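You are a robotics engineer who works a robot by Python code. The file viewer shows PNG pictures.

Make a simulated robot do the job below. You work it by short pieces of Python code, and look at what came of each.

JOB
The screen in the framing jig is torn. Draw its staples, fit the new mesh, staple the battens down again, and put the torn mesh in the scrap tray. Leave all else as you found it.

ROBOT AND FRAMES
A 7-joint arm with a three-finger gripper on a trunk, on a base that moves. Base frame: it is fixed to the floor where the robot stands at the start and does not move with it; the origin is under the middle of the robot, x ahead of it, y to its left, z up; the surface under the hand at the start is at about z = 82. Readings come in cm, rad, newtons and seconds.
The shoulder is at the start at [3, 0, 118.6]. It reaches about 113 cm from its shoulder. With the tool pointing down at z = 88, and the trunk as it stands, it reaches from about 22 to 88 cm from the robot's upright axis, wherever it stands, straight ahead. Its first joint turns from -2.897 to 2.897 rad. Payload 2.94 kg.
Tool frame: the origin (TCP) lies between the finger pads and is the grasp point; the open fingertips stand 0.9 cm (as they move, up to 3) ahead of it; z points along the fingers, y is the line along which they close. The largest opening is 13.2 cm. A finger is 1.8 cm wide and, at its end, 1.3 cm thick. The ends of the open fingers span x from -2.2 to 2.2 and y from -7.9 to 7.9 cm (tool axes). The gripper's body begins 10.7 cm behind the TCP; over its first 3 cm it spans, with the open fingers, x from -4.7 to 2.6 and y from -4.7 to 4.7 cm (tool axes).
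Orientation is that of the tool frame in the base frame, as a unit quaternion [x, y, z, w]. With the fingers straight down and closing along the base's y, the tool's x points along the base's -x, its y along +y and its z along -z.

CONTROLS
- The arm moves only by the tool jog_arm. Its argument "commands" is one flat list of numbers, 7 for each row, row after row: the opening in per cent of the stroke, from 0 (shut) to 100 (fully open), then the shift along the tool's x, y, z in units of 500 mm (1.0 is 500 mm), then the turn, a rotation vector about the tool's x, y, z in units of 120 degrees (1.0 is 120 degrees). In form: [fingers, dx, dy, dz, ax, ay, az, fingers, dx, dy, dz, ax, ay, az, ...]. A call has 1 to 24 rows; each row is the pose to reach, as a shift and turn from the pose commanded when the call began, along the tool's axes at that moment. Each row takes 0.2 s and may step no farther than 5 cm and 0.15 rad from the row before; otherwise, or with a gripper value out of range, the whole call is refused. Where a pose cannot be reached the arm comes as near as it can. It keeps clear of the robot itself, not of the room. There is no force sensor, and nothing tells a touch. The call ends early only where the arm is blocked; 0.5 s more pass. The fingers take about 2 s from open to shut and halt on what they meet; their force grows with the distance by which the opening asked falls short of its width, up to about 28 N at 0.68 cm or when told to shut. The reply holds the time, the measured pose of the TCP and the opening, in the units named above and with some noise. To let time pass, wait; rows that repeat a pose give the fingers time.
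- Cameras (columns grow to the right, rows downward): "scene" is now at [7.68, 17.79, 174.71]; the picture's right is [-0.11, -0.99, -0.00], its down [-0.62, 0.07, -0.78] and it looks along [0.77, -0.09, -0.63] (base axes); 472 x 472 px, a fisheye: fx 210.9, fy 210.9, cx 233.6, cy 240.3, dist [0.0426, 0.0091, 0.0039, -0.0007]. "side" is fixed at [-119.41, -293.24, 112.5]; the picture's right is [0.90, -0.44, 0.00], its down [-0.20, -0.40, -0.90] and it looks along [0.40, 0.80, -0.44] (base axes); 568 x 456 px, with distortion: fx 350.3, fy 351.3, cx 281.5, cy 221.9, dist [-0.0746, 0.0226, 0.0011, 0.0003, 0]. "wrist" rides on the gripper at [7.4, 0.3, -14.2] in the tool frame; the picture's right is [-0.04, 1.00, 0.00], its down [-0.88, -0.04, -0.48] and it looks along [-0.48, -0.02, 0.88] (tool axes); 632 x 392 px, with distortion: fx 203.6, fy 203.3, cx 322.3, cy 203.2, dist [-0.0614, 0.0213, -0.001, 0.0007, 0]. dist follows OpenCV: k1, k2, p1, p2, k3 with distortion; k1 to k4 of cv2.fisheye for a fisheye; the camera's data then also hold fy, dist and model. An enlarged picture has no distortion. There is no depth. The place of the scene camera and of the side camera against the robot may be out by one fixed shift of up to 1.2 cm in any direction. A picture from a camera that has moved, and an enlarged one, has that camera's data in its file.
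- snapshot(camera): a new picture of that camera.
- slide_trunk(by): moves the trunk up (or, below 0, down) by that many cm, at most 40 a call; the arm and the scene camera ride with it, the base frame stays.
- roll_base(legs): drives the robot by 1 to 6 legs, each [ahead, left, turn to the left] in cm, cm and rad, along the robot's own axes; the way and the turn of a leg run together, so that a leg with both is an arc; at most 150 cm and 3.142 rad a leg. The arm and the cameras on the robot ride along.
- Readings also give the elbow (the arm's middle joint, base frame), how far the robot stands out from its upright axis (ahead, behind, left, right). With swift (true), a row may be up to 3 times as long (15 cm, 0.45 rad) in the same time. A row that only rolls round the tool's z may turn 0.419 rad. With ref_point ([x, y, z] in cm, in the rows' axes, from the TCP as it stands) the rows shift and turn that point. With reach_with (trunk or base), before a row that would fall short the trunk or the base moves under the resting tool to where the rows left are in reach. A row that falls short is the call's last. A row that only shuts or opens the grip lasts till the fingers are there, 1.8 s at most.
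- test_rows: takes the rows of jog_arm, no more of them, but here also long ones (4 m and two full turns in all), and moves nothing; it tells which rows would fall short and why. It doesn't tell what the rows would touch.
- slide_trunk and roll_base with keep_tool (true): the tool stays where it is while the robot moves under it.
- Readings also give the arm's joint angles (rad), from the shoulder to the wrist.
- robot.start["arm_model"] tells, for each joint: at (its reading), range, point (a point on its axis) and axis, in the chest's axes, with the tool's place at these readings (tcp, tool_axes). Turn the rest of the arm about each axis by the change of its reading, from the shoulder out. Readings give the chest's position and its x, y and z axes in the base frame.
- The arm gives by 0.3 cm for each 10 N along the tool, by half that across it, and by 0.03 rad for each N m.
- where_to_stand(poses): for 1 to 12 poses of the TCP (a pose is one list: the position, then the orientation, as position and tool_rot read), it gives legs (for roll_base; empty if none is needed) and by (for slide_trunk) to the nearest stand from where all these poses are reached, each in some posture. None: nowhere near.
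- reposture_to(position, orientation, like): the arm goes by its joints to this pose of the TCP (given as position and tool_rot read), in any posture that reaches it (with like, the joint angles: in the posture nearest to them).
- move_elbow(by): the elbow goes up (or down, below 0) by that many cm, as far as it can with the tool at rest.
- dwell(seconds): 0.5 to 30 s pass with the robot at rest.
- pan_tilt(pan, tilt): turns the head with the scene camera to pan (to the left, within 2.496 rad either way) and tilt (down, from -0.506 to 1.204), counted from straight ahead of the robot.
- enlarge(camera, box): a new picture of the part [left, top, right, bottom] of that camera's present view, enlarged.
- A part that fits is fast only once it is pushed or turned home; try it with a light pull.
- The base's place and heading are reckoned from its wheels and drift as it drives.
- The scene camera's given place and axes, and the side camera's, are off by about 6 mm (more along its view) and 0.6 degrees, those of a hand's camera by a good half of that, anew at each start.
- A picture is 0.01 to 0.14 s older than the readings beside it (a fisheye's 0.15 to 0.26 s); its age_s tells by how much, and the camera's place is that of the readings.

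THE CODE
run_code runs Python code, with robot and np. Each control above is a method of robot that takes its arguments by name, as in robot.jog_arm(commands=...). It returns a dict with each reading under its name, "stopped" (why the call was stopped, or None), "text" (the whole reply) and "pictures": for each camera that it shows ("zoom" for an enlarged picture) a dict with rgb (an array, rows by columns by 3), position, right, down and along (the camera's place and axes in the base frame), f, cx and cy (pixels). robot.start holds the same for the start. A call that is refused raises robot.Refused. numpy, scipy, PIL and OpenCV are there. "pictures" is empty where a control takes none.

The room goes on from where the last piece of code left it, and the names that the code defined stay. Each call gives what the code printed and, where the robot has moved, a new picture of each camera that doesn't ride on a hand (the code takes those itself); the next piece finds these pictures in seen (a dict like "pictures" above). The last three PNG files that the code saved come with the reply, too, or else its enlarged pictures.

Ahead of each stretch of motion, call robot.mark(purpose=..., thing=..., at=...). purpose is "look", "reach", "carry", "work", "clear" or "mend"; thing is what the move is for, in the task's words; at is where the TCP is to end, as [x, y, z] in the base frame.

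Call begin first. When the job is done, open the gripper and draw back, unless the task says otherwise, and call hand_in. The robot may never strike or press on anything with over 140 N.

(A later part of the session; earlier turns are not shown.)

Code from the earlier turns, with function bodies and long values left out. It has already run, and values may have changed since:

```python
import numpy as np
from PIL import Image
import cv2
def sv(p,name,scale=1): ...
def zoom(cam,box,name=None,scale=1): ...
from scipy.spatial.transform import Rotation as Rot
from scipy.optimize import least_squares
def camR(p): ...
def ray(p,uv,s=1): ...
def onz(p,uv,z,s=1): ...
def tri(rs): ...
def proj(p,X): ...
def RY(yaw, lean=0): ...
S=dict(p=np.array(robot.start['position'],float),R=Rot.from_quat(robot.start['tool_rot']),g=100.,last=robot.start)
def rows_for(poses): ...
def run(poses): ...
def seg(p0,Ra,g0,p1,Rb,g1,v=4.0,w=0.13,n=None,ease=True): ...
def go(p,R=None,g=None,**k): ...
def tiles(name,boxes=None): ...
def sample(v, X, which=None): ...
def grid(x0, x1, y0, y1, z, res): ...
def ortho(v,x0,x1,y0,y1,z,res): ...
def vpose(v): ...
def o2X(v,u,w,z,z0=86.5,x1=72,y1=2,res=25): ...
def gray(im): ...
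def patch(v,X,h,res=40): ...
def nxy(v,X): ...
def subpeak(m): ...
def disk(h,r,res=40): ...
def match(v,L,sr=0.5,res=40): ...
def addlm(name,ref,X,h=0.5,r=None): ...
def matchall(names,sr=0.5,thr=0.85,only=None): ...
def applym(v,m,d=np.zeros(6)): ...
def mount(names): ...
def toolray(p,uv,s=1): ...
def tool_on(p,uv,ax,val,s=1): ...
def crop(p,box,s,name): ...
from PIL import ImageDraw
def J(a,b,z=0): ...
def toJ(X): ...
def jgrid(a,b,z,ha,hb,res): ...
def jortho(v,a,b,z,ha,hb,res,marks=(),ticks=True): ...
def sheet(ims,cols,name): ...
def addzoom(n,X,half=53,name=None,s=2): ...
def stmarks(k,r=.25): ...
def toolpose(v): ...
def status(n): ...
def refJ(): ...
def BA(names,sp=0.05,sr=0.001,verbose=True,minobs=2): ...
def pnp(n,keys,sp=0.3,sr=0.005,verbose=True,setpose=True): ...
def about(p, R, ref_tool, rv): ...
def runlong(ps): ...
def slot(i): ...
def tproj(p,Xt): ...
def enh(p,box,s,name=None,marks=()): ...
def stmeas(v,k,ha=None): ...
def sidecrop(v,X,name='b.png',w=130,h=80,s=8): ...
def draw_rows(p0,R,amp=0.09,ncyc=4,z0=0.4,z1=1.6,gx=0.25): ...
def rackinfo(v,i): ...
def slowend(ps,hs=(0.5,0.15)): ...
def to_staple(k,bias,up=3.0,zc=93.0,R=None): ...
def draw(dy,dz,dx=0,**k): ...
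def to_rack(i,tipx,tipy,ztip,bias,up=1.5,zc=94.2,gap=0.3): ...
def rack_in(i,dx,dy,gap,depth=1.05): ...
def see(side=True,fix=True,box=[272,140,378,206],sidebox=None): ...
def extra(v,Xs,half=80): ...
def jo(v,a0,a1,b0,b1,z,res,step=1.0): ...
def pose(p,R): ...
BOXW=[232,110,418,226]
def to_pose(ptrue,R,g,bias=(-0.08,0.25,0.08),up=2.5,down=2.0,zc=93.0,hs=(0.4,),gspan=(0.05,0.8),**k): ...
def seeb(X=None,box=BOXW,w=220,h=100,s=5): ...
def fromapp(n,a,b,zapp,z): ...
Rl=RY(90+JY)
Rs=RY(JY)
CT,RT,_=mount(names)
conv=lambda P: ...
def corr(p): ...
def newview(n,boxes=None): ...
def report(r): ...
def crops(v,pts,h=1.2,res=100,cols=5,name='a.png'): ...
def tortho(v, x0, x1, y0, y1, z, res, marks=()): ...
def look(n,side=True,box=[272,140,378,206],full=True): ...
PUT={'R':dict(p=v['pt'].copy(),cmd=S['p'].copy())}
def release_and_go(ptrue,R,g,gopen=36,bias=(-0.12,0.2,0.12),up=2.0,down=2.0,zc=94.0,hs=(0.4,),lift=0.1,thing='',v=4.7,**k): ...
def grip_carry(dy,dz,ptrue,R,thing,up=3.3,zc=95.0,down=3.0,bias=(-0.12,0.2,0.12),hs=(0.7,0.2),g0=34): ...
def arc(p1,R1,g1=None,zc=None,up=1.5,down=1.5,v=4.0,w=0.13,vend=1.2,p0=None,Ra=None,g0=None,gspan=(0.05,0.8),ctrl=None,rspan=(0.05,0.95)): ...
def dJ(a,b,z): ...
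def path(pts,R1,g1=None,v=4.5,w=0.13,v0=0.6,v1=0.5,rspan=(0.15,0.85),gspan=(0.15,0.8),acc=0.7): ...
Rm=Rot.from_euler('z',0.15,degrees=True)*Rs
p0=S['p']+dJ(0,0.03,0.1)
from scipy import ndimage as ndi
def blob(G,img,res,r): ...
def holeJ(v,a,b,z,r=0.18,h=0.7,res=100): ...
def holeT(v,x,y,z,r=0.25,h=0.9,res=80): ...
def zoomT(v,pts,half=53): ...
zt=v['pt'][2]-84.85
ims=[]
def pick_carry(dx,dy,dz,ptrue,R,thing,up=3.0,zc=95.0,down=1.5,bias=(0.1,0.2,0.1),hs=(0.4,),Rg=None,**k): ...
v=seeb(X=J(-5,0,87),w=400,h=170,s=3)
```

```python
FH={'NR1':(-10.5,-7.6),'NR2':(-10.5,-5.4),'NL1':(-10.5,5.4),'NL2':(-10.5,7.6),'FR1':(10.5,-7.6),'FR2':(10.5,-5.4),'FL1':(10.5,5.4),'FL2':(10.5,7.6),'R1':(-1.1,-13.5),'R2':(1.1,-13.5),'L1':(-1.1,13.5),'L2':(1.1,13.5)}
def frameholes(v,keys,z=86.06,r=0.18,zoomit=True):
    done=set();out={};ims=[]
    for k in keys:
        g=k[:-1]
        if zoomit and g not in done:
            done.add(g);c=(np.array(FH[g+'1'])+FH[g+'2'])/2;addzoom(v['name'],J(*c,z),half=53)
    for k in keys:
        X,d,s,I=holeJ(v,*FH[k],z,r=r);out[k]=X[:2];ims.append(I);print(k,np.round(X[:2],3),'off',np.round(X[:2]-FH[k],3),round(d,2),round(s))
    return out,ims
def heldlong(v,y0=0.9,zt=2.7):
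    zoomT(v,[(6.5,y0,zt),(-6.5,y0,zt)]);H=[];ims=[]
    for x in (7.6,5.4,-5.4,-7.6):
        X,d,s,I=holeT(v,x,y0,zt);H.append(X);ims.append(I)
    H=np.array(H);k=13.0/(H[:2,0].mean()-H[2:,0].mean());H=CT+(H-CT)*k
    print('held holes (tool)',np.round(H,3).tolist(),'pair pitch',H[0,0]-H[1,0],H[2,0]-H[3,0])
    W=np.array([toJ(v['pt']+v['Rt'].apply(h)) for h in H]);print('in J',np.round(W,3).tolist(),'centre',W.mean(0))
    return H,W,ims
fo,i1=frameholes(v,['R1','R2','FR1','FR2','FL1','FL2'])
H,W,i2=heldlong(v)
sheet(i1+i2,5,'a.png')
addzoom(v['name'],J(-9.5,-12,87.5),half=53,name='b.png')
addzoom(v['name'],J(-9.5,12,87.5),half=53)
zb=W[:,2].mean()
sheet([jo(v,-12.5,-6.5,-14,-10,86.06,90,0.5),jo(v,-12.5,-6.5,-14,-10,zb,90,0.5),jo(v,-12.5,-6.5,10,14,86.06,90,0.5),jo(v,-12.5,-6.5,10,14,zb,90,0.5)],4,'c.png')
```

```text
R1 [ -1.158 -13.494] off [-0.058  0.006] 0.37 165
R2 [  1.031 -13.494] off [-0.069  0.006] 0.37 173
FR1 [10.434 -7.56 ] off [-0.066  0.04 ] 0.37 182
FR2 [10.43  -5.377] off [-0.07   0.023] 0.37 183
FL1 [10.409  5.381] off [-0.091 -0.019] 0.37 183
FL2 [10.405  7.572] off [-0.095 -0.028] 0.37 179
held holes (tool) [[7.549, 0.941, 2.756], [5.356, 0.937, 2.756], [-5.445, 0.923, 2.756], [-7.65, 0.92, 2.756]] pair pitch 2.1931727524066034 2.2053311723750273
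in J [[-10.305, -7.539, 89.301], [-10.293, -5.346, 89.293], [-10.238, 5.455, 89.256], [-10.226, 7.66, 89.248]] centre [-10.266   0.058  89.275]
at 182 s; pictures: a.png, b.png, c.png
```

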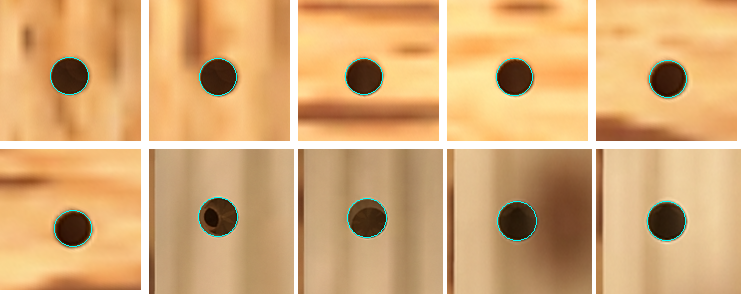

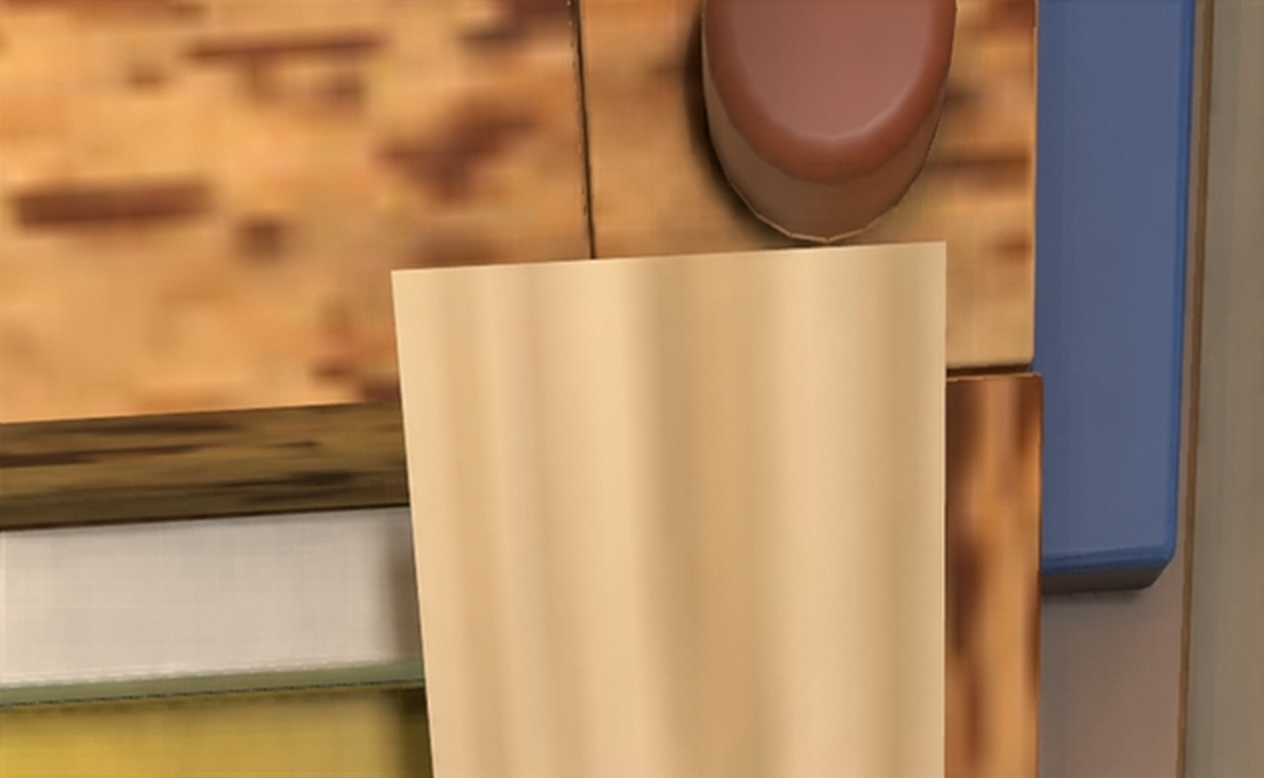

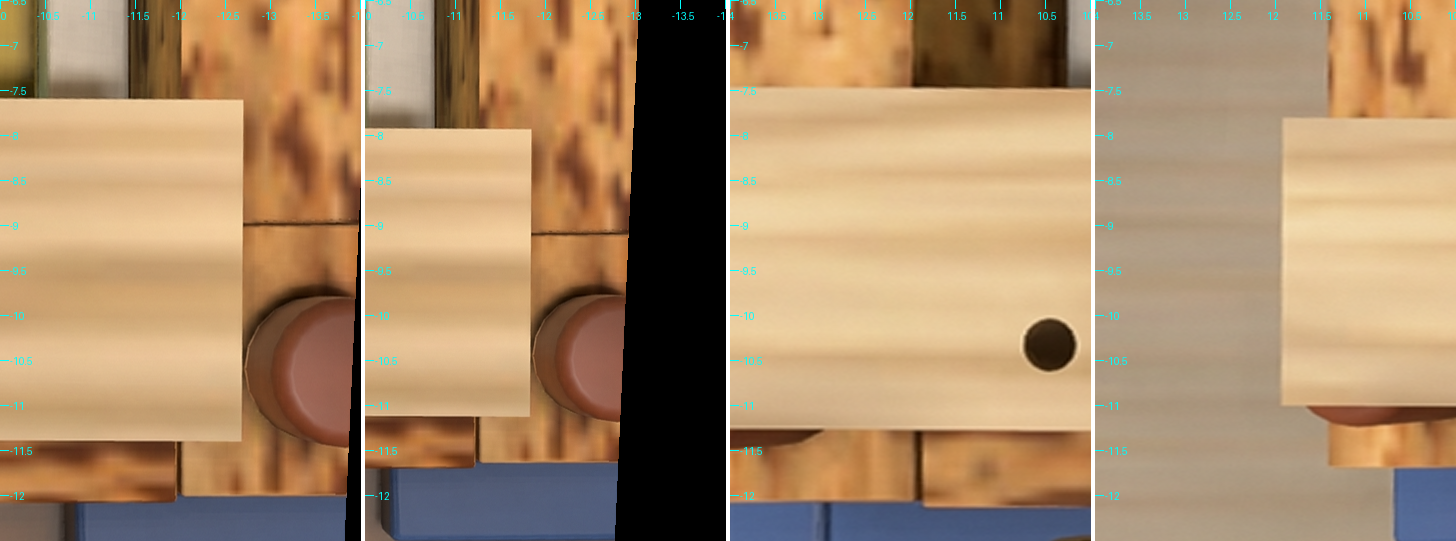

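```python
Rb=Rot.from_euler('z',0.38,degrees=True)*Rl
p0=S['p']+dJ(0,-0.05,0)
r=run([(p0+[0,0,-h],Rb,0) for h in (0.15,0.4,0.7,0.95)])
v=seeb(X=J(-5,0,87),w=400,h=170,s=3);print(toJ(v['pt']))
fo,i1=frameholes(v,['R1','R2','FR1','FR2','FL1','FL2'])
H,W,i2=heldlong(v)
sheet(i1+i2,5,'a.png')
```

```text
t 183.4 pos [ 39.02 -16.97  91.  ] err [0.073 0.126 0.13 ] roterr [-7.1 -1.3 -3. ] w 3.2 stopped None
v70 pnp d [-0.028 -0.01   0.044] [-0.059 -0.147  0.443] n 4 rms 0.16
v70 true [ 39.126 -16.834  91.133] true-cmd [0.179 0.262 0.263] [-4.   1.1 -2.2] meas-true [-0.106 -0.136 -0.133] [-3.1 -2.4 -0.8] w 3.2
[-0.279, -0.072, 0.737, 2.173, -0.016, 0.304, -1.241] [0.0027, 0.0015, 1.0]
[-9.286  0.001 91.133]
R1 [ -1.152 -13.478] off [-0.052  0.022] 0.37 169
R2 [  1.033 -13.478] off [-0.067  0.022] 0.37 176
FR1 [10.422 -7.552] off [-0.078  0.048] 0.37 182
FR2 [10.42  -5.369] off [-0.08   0.031] 0.37 185
FL1 [10.413  5.372] off [-0.087 -0.028] 0.36 182
FL2 [10.41   7.559] off [-0.09  -0.041] 0.37 180
held holes (tool) [[7.55, 0.94, 2.748], [5.357, 0.937, 2.748], [-5.444, 0.921, 2.748], [-7.65, 0.919, 2.748]] pair pitch 2.1929086954407273 2.2058647306938255
in J [[-10.195, -7.564, 88.416], [-10.202, -5.371, 88.407], [-10.234, 5.43, 88.364], [-10.242, 7.636, 88.355]] centre [-10.219   0.033  88.386]
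at 183 s; pictures: scene, side, b.png, a.png
```

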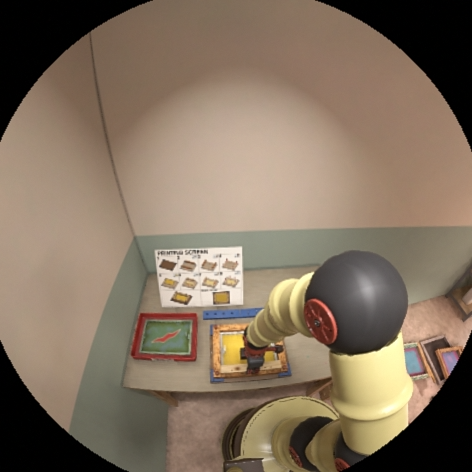

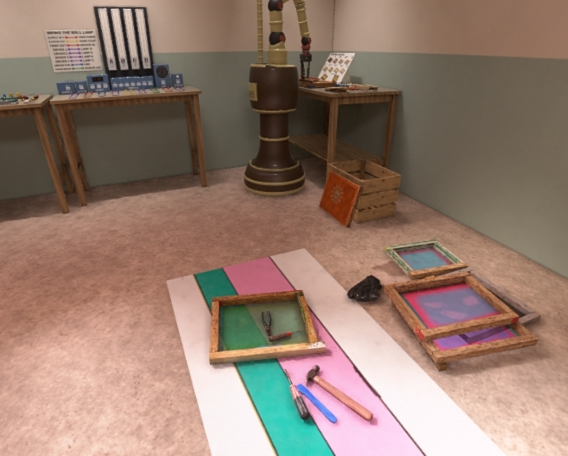

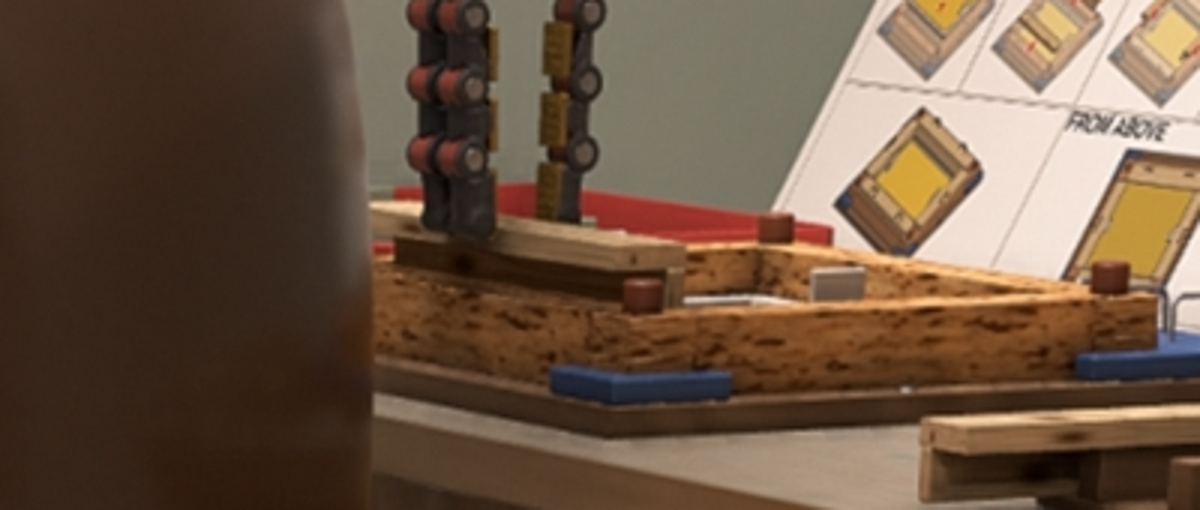

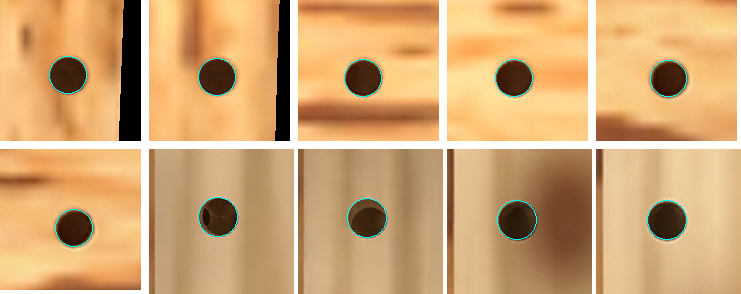

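```python
p0=S['p'].copy()
r=run([(p0+dJ(a,b,-h),Rb,0) for a,b,h in ((-0.12,-0.02,0.4),(-0.28,-0.04,0.9),(-0.34,-0.04,1.25),(-0.34,-0.04,1.42))])
v=seeb(X=J(-5,0,87),w=400,h=170,s=3);print(toJ(v['pt']))
fo,i1=frameholes(v,['FR1','FR2','FL1','FL2'])
H,W,i2=heldlong(v)
def thru(v,T,half=25,s=2):
    # enlarged look through a batten hole given in tool axes
    X=v['pt']+v['Rt'].apply(T);u,w=proj(v['full'],X)[0]
    p=zoom('wrist',[int(u-53),int(w-33),int(u+53),int(w+33)]);u,w=proj(p,X)[0]
    return enh(p,(int(u-half),int(w-half),int(u+half),int(w+half)),10)
sheet([thru(v,H[0]),thru(v,H[1])],2,'a.png')
```

```text
t 184.6 pos [ 38.58 -16.93  89.66] err [-0.025  0.193  0.21 ] roterr [-7.1 -1.3 -3. ] w 3.2 stopped None
v71 pnp d [0.017 0.014 0.072] [ 0.252 -0.56   0.185] n 4 rms 0.11
v71 true [ 38.747 -16.844  89.674] true-cmd [0.141 0.28  0.224] [-2.2  1.2 -1.9] meas-true [-0.167 -0.086 -0.014] [-4.9 -2.5 -1.1] w 3.2
[-0.281, -0.051, 0.763, 2.166, -0.012, 0.262, -1.241] [0.0028, 0.0015, 1.0]
[-9.665 -0.023 89.674]
FR1 [10.395 -7.539] off [-0.105  0.061] 0.37 182
FR2 [10.392 -5.359] off [-0.108  0.041] 0.36 184
FL1 [10.385  5.374] off [-0.115 -0.026] 0.36 182
FL2 [10.384  7.56 ] off [-0.116 -0.04 ] 0.36 183
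held holes (tool) [[7.551, 0.935, 2.753], [5.362, 0.933, 2.753], [-5.443, 0.923, 2.753], [-7.645, 0.921, 2.753]] pair pitch 2.1887511899579213 2.2019519870869786
in J [[-10.567, -7.584, 86.939], [-10.575, -5.395, 86.934], [-10.617, 5.409, 86.91], [-10.625, 7.611, 86.905]] centre [-10.596   0.01   86.922]
at 185 s; pictures: scene, side, b.png, a.png
```

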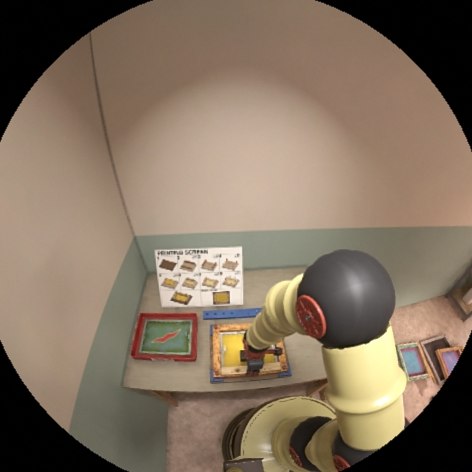

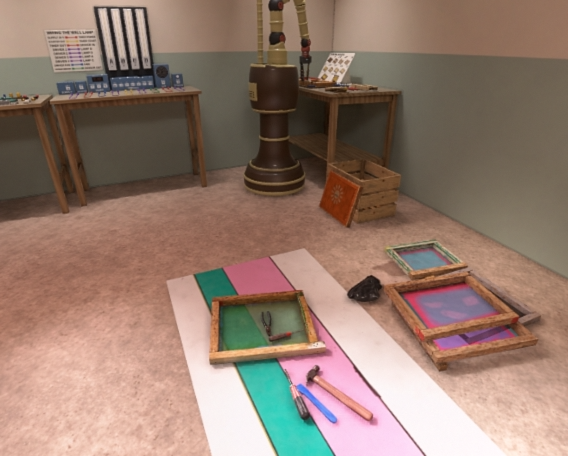

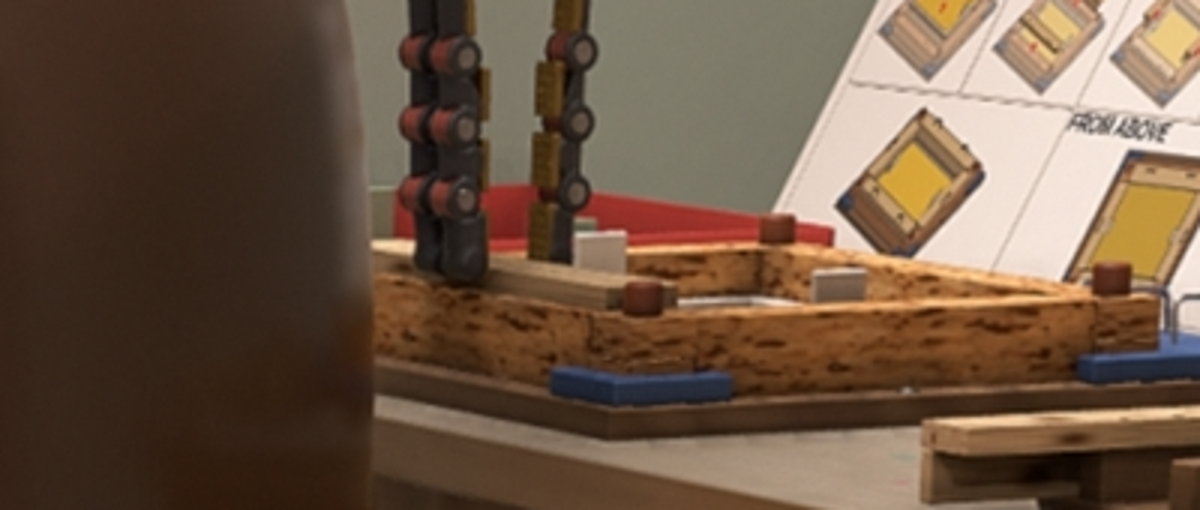

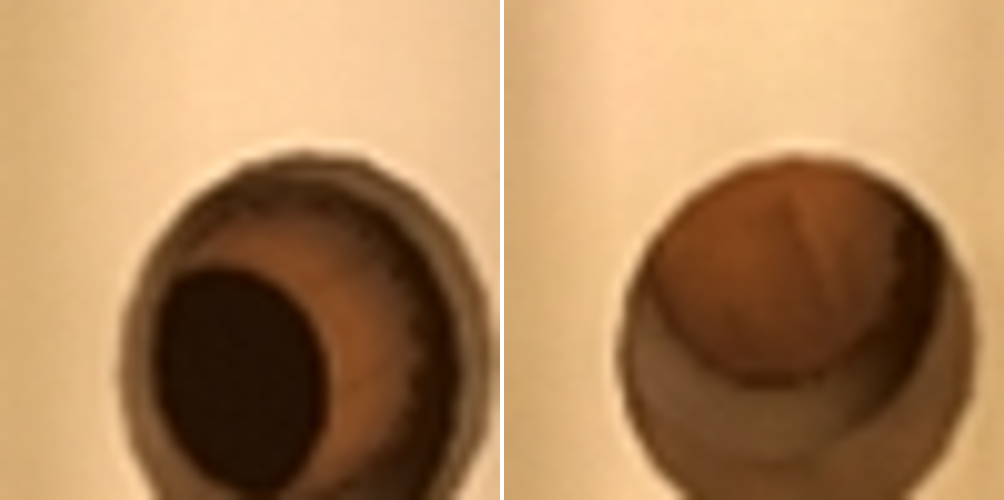

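```python
def thru(v,Wh,zb=0.8,res=500,h=0.45,gam=0.6):
    # view through a batten hole (top centre Wh in J), drawn on the frame's top plane
    a,b,z=Wh;zf=z-zb;G=jgrid(a,b,zf,h,h,res);im=sample(v,G)[0].astype(float)
    I=Image.fromarray((255*(im/255)**gam).astype(np.uint8));d=ImageDraw.Draw(I);c=h*res
    for r,col in((0.25,(0,255,255)),(0.18,(0,255,0))): d.ellipse([c-r*res,c-r*res,c+r*res,c+r*res],outline=col)
    return I
sheet([thru(v,W[0],W[0][2]-86.06),thru(v,W[1],W[1][2]-86.06)],2,'a.png')
sheet([jo(v,-12.5,-6.5,-14,-4,86.06,90,0.5)],1,'b.png')
```

```text
at 185 s; pictures: a.png, b.png
```

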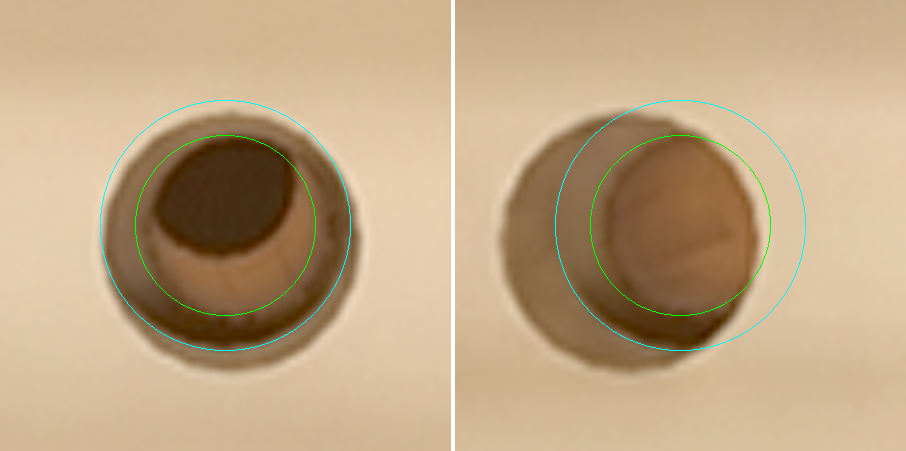

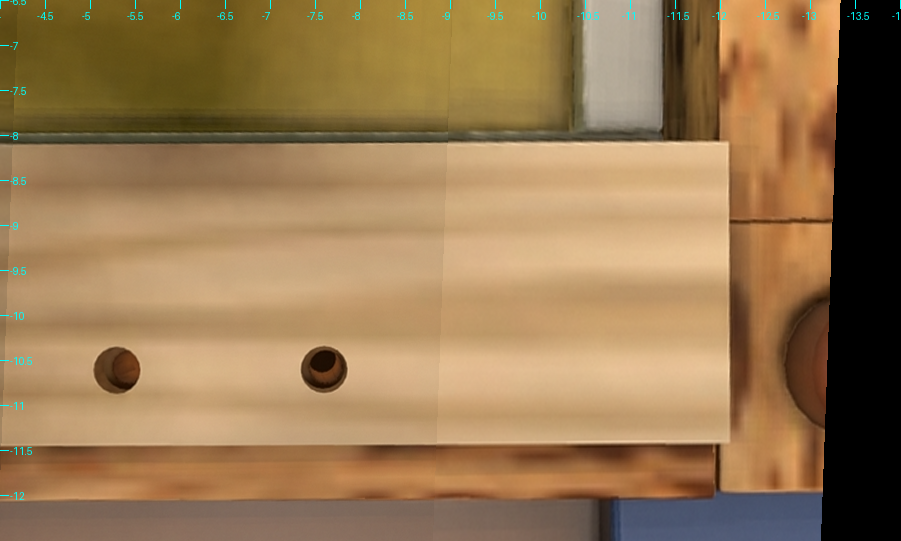

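```python
def seat_and_go(dz,ptrue,R,g,thing,bias,up=2.0,zc=94.0,down=1.2,d=(0,0),gopen=36,**k):
    p0=S['p']+dJ(d[0],d[1],dz)
    run([(p0,S['R'],0)])
    robot.mark(purpose='clear',thing='batten',at=[float(x) for x in p0+[0,0,up]])
    run([(p0,S['R'],gopen)])
    robot.mark(purpose='reach',thing=thing,at=[float(x) for x in ptrue-[0,0,1.2]])
    return to_pose(ptrue,R,g,bias=bias,up=up,down=down,zc=zc,hs=(0.4,),v=4.7,**k)
r=seat_and_go(-0.1,PUT['F']['p']+[0,0,1.25],Rl,36,'far long batten',bias=(0.05,0.1,0.12),up=1.5,zc=93.5)
v=seeb();print(toJ(v['pt']));sv(v['full'],'c.png',2)
H,W,i2=heldlong(v,y0=-0.7,zt=3.8)
z1=zoom('scene',[200,310,300,395],'b.png',2)
```

```text
t 185.1 pos [ 38.6  -16.93  89.65] err [-0.005  0.193  0.3  ] roterr [-7.   1.5 -3. ] w 3.2 stopped None
t 185.8 pos [ 38.62 -16.91  89.53] err [0.015 0.213 0.18 ] roterr [-1.3  4.3 -3. ] w 4.72 stopped None
15
t 190.0 pos [ 68.78 -54.96  88.89] err [-0.23   0.079  0.282] roterr [ 0.1  5.7 -2. ] w 4.72 stopped None
v72 true [ 69.013 -54.868  88.893] true-cmd [0.003 0.171 0.286] [-0.4  3.5 -2.8] meas-true [-0.233 -0.092 -0.003] [0.5 2.2 0.8] w 4.72
[0.45, 0.644, 0.457, 1.281, -0.002, 0.757, -1.977] [0.0054, -0.0014, 1.0]
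[ 22.008 -36.884  88.893]
held holes (tool) [[7.789, -0.827, 3.925], [5.591, -0.822, 3.925], [-5.211, -0.788, 3.925], [-7.408, -0.781, 3.925]] pair pitch 2.1979990798034486 2.1969452874123796
in J [[22.8, -44.677, 84.97], [22.801, -42.479, 84.968], [22.798, -31.677, 84.962], [22.797, -29.48, 84.961]] centre [ 22.799 -37.078  84.965]
at 190 s; pictures: scene, side, a.png, c.png, b.png
```

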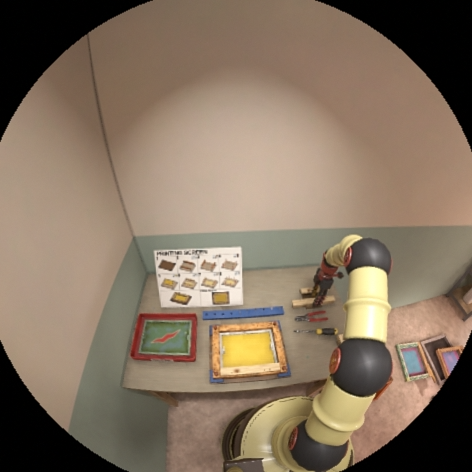

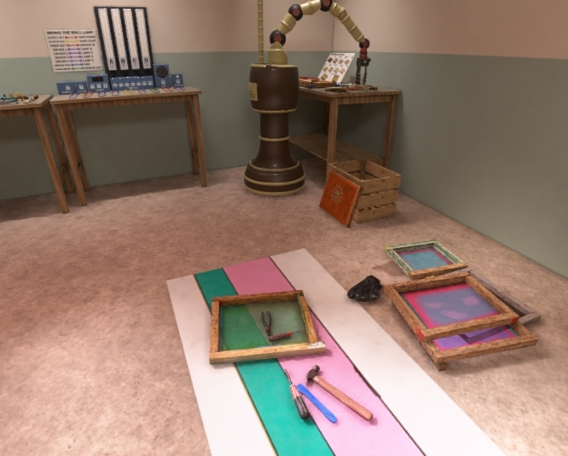

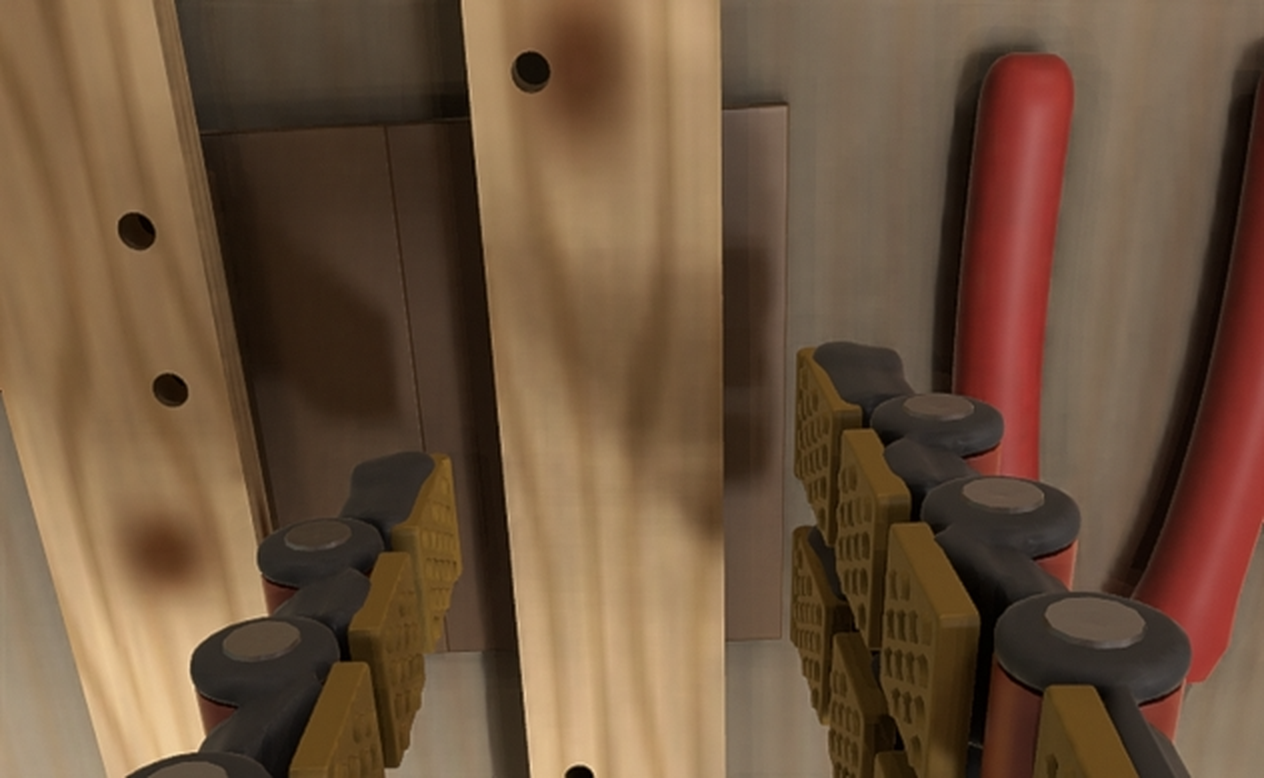

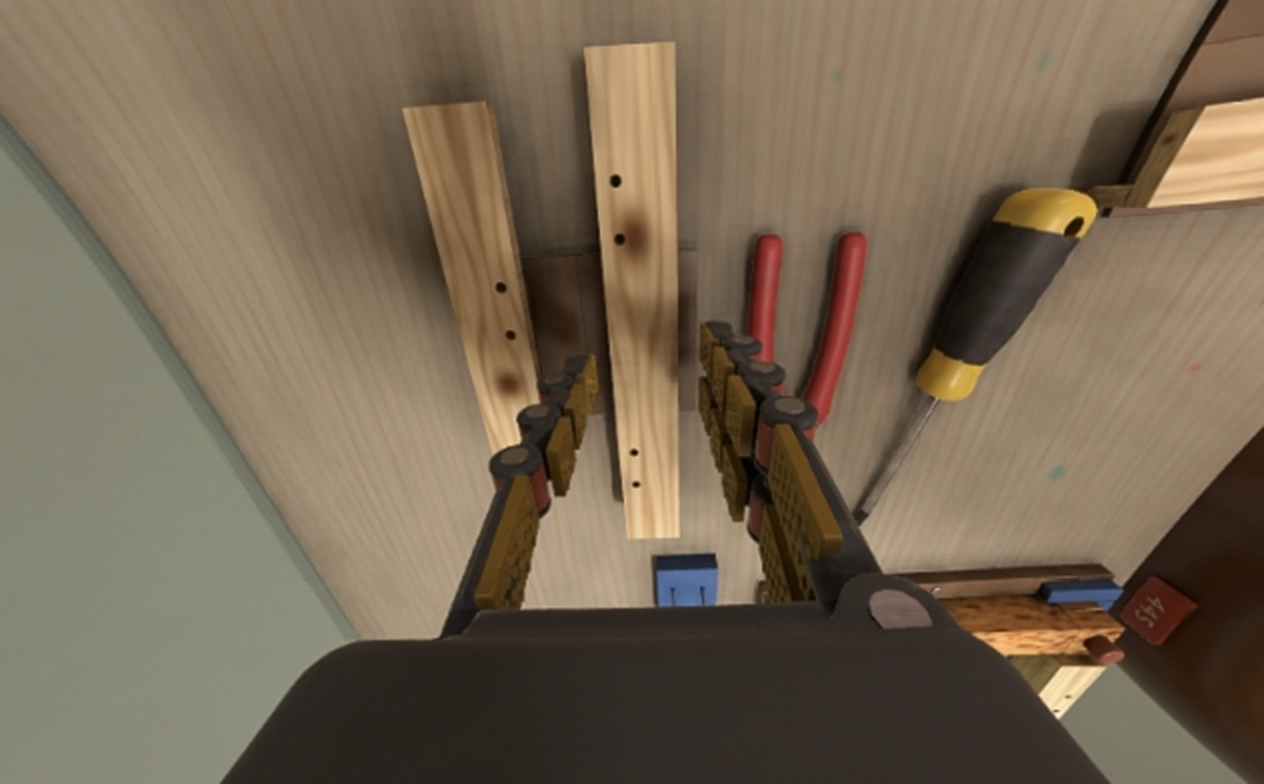

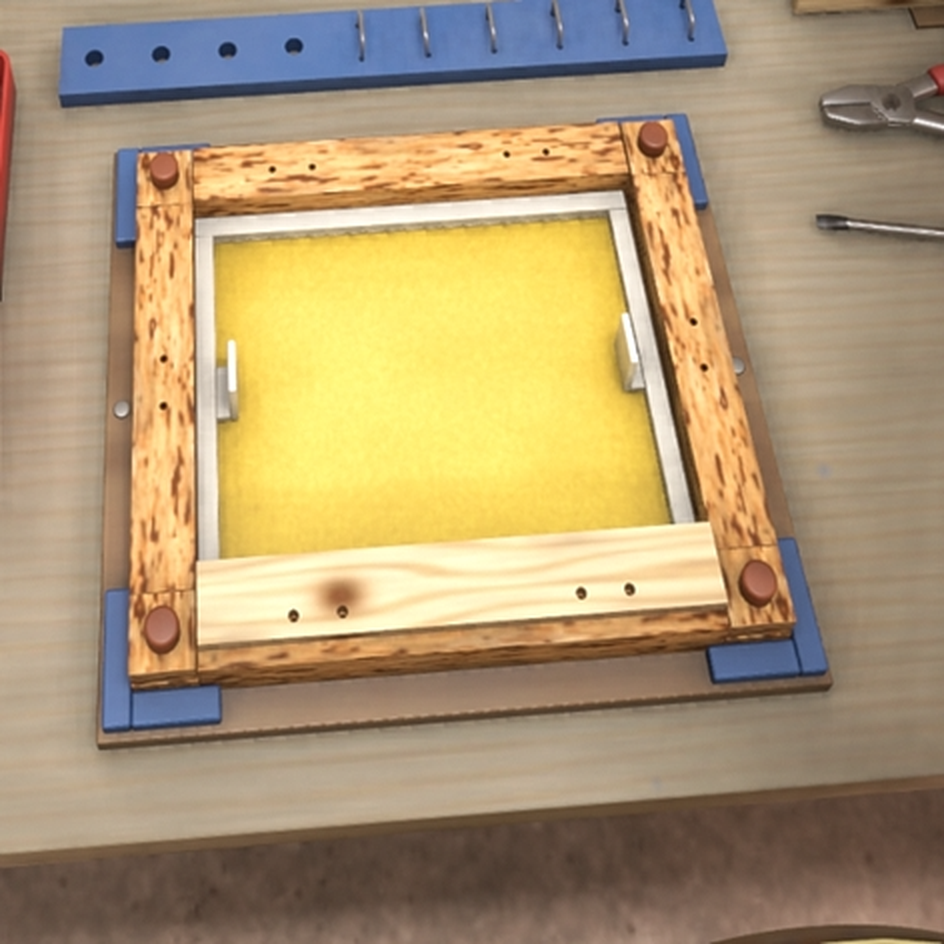

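```python
Rb=Rot.from_euler('z',0.28,degrees=True)*Rl
vg=pick_carry(0.15,-0.12,-1.2,J(9.45,0.04,91.95),Rb,'far long batten',bias=(0.1,0.22,0.22))
v=seeb(X=J(5,0,87),w=400,h=170,s=3);print(toJ(v['pt']));sv(v['full'],'c.png',2)
fo,i1=frameholes(v,['R1','R2'])
fo,i3=frameholes(v,['NR1','NR2','NL1','NL2'],z=86.86,r=0.25)
H,W,i2=heldlong(v,y0=-0.7)
addzoom(v['name'],J(9.5,-12,87.5),half=53)
addzoom(v['name'],J(9.5,12,87.5),half=53)
zb=W[:,2].mean()
sheet([jo(v,6.5,12.5,-14,-10,86.06,90,0.5),jo(v,6.5,12.5,-14,-10,zb,90,0.5),jo(v,6.5,12.5,10,14,86.06,90,0.5),jo(v,6.5,12.5,10,14,zb,90,0.5)],4,'a.png')
```

```text
t 191.8 pos [ 69.02 -55.05  87.6 ] err [-0.104  0.143  0.192] roterr [ 4.3  4.2 -2. ] w 3.2 stopped None
v73 true [ 69.199 -55.035  87.534] true-cmd [0.074 0.158 0.127] [ 2.4  3.7 -1.3] meas-true [-0.179 -0.015  0.066] [ 1.9  0.5 -0.7] w 3.2
[0.45, 0.67, 0.457, 1.264, 0.003, 0.75, -1.983] [0.0056, -0.0015, 1.0]
14
t 195.8 pos [ 57.84 -17.64  91.86] err [0.09  0.078 0.13 ] roterr [-1.4  1.4 -1.3] w 3.2 stopped None
v74 true [ 57.981 -17.457  91.748] true-cmd [0.23  0.262 0.018] [2.7 1.7 0.1] meas-true [-0.141 -0.183  0.112] [-4.1 -0.3 -1.4] w 3.2
[-0.161, 0.236, 0.623, 1.738, 0.003, 0.541, -1.379] [0.0044, 0.0014, 1.0]
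[ 9.579  0.087 91.748]
R1 [ -0.978 -13.456] off [0.122 0.044] 0.4 59
R2 [  1.202 -13.443] off [0.102 0.057] 0.37 59
NR1 [-10.466  -7.572] off [0.034 0.028] 0.49 159
NR2 [-10.474  -5.381] off [0.026 0.019] 0.49 164
NL1 [-10.526   5.415] off [-0.026  0.015] 0.49 140
NL2 [-10.538   7.617] off [-0.038  0.017] 0.48 191
held holes (tool) [[7.717, -0.67, 2.673], [5.517, -0.67, 2.673], [-5.287, -0.671, 2.673], [-7.478, -0.67, 2.673]] pair pitch 2.2006275802302815 2.1910831129656767
in J [[10.283, -7.62, 89.053], [10.272, -5.42, 89.059], [10.218, 5.384, 89.088], [10.207, 7.575, 89.094]] centre [10.245 -0.02  89.073]
at 196 s; pictures: scene, side, b.png, c.png, a.png
```

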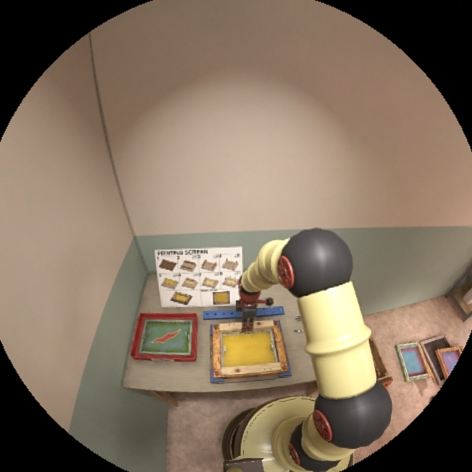

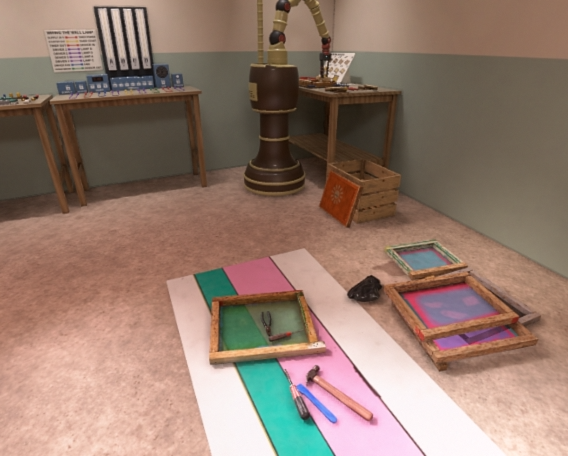

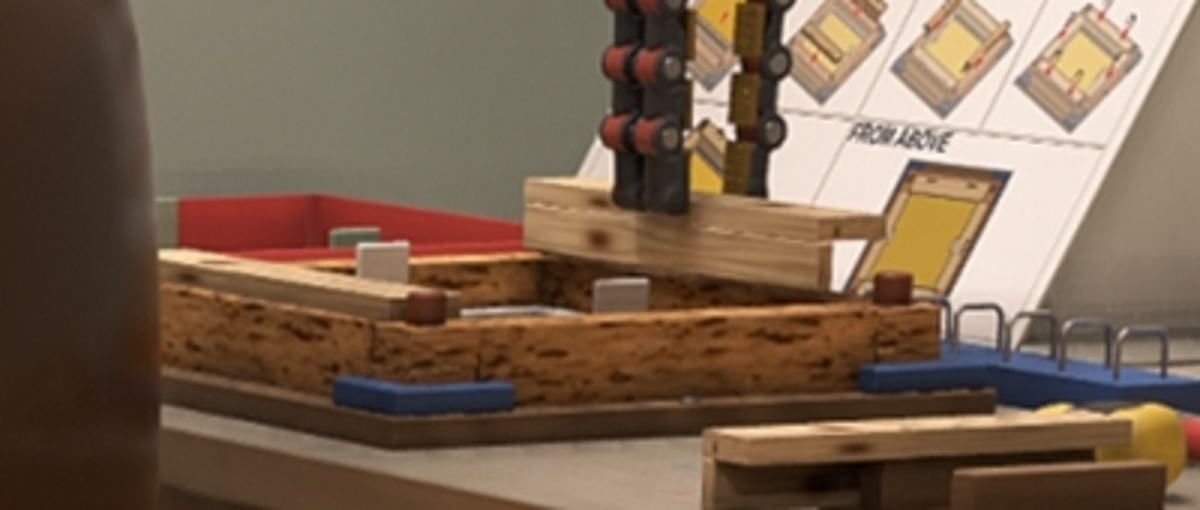

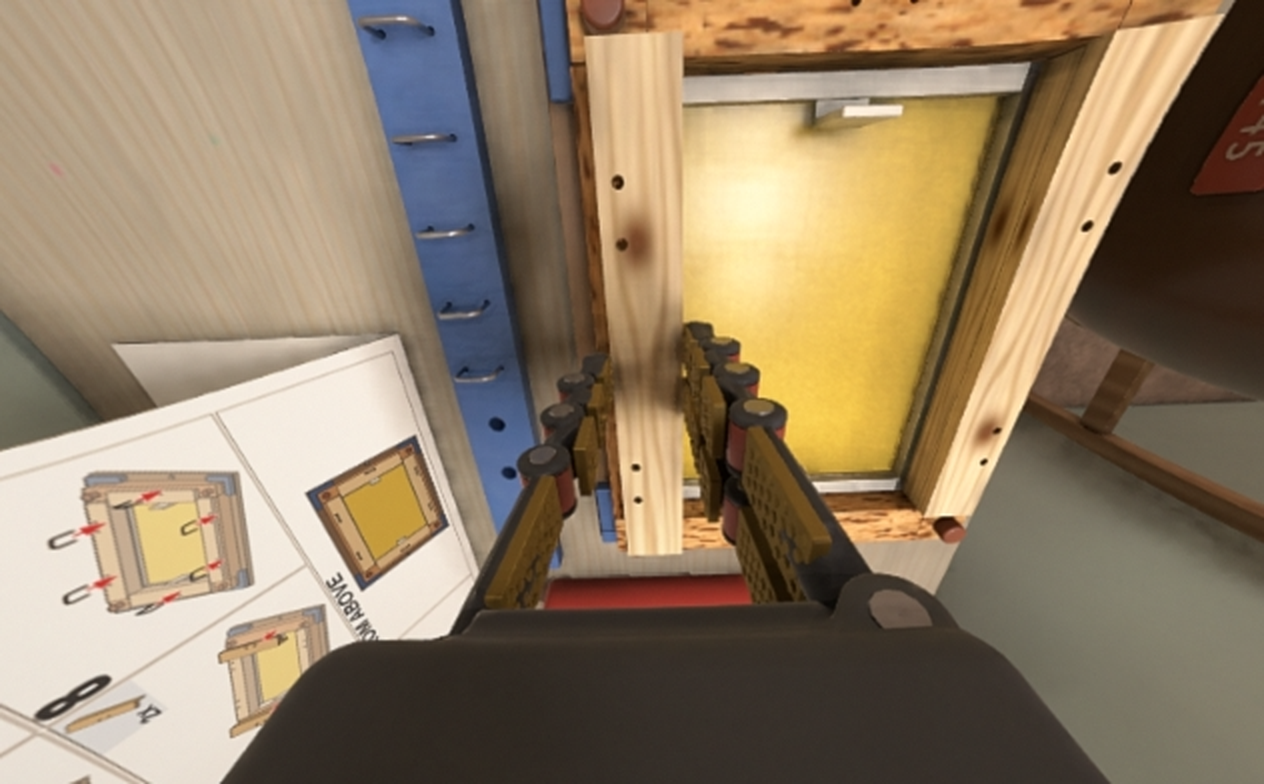

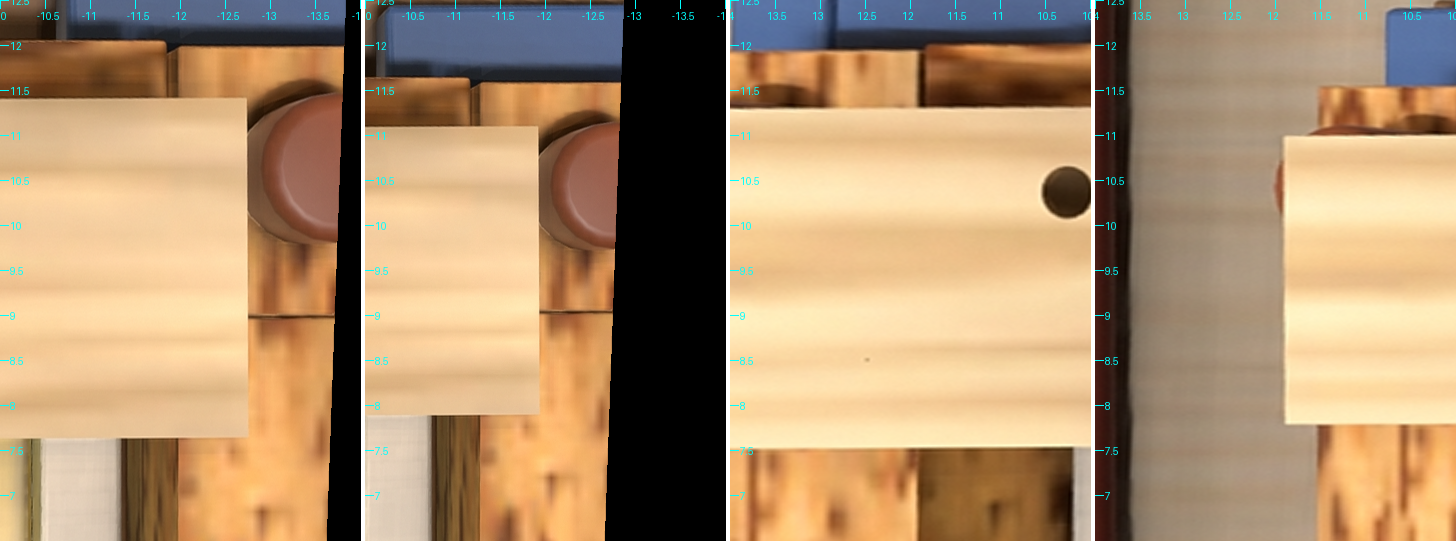

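```python
Rb=Rot.from_euler('z',0.15,degrees=True)*Rl
p0=S['p'].copy()
r=run([(p0+[0,0,-h],Rb,0) for h in (0.15,0.4,0.65,0.85)])
v1=seeb(X=J(5,0,87),w=400,h=170,s=3);print(toJ(v1['pt']))
H1,W1,i2=heldlong(v1,y0=-0.7)
if abs(H1[:,2].mean()-H[:,2].mean())<0.05 and r['position'][2]-S['p'][2]<0.32 and abs(H1[0,0]-H[0,0])<0.03:
    p0=S['p'].copy()
    r=run([(p0+dJ(a,0,-h),Rb,0) for a,h in ((0.1,0.4),(0.22,0.9),(0.27,1.25),(0.27,1.42))])
    v=seeb(X=J(5,0,87),w=400,h=170,s=3);print(toJ(v['pt']))
    H,W,i2=heldlong(v,y0=-0.7)
    sheet([thru(v,W[0],0.85),thru(v,W[1],0.85)],2,'a.png')
    addzoom(v['name'],J(9.5,-12,86.5),half=53);addzoom(v['name'],J(9.5,12,86.5),half=53)
    sheet([jo(v,6.5,12.5,-14,-10,86.06,90,0.5),jo(v,6.5,12.5,-14,-10,W[:,2].mean(),90,0.5),jo(v,6.5,12.5,10,14,86.06,90,0.5),jo(v,6.5,12.5,10,14,W[:,2].mean(),90,0.5)],4,'c.png')
```

```text
t 196.9 pos [ 57.78 -17.59  91.12] err [0.03  0.128 0.24 ] roterr [ 1.4 -1.4  3.8] w 3.2 stopped None
v75 true [ 57.995 -17.558  91.137] true-cmd [0.245 0.161 0.257] [1.2 1.2 4.3] meas-true [-0.215 -0.032 -0.017] [ 0.2 -2.6 -0.5] w 3.2
[-0.159, 0.246, 0.63, 1.735, 0.003, 0.527, -1.382] [0.0046, 0.0016, 1.0]
[ 9.597 -0.014 91.137]
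held holes (tool) [[7.717, -0.67, 2.673], [5.517, -0.671, 2.673], [-5.287, -0.671, 2.673], [-7.478, -0.671, 2.673]] pair pitch 2.200774710383672 2.1910400849603793
in J [[10.317, -7.723, 88.455], [10.303, -5.523, 88.457], [10.228, 5.281, 88.469], [10.213, 7.472, 88.472]] centre [10.265 -0.123 88.463]
t 198.0 pos [ 58.03 -17.71  89.58] err [0.01  0.019 0.12 ] roterr [0.  0.  3.8] w 3.2 stopped None
v76 true [ 58.075 -17.434  89.558] true-cmd [0.055 0.294 0.098] [1.4 2.  4. ] meas-true [-0.045 -0.276  0.022] [-1.4 -2.  -0.2] w 3.2
[-0.159, 0.272, 0.642, 1.719, 0.003, 0.503, -1.379] [0.0046, 0.0016, 1.0]
[ 9.672  0.113 89.558]
held holes (tool) [[7.717, -0.67, 2.674], [5.516, -0.671, 2.674], [-5.287, -0.671, 2.674], [-7.479, -0.671, 2.674]] pair pitch 2.2008216599415222 2.192017914543925
in J [[10.388, -7.596, 86.872], [10.374, -5.396, 86.875], [10.303, 5.408, 86.89], [10.288, 7.6, 86.893]] centre [10.338  0.004 86.883]
at 198 s; pictures: scene, side, b.png, a.png, c.png
```

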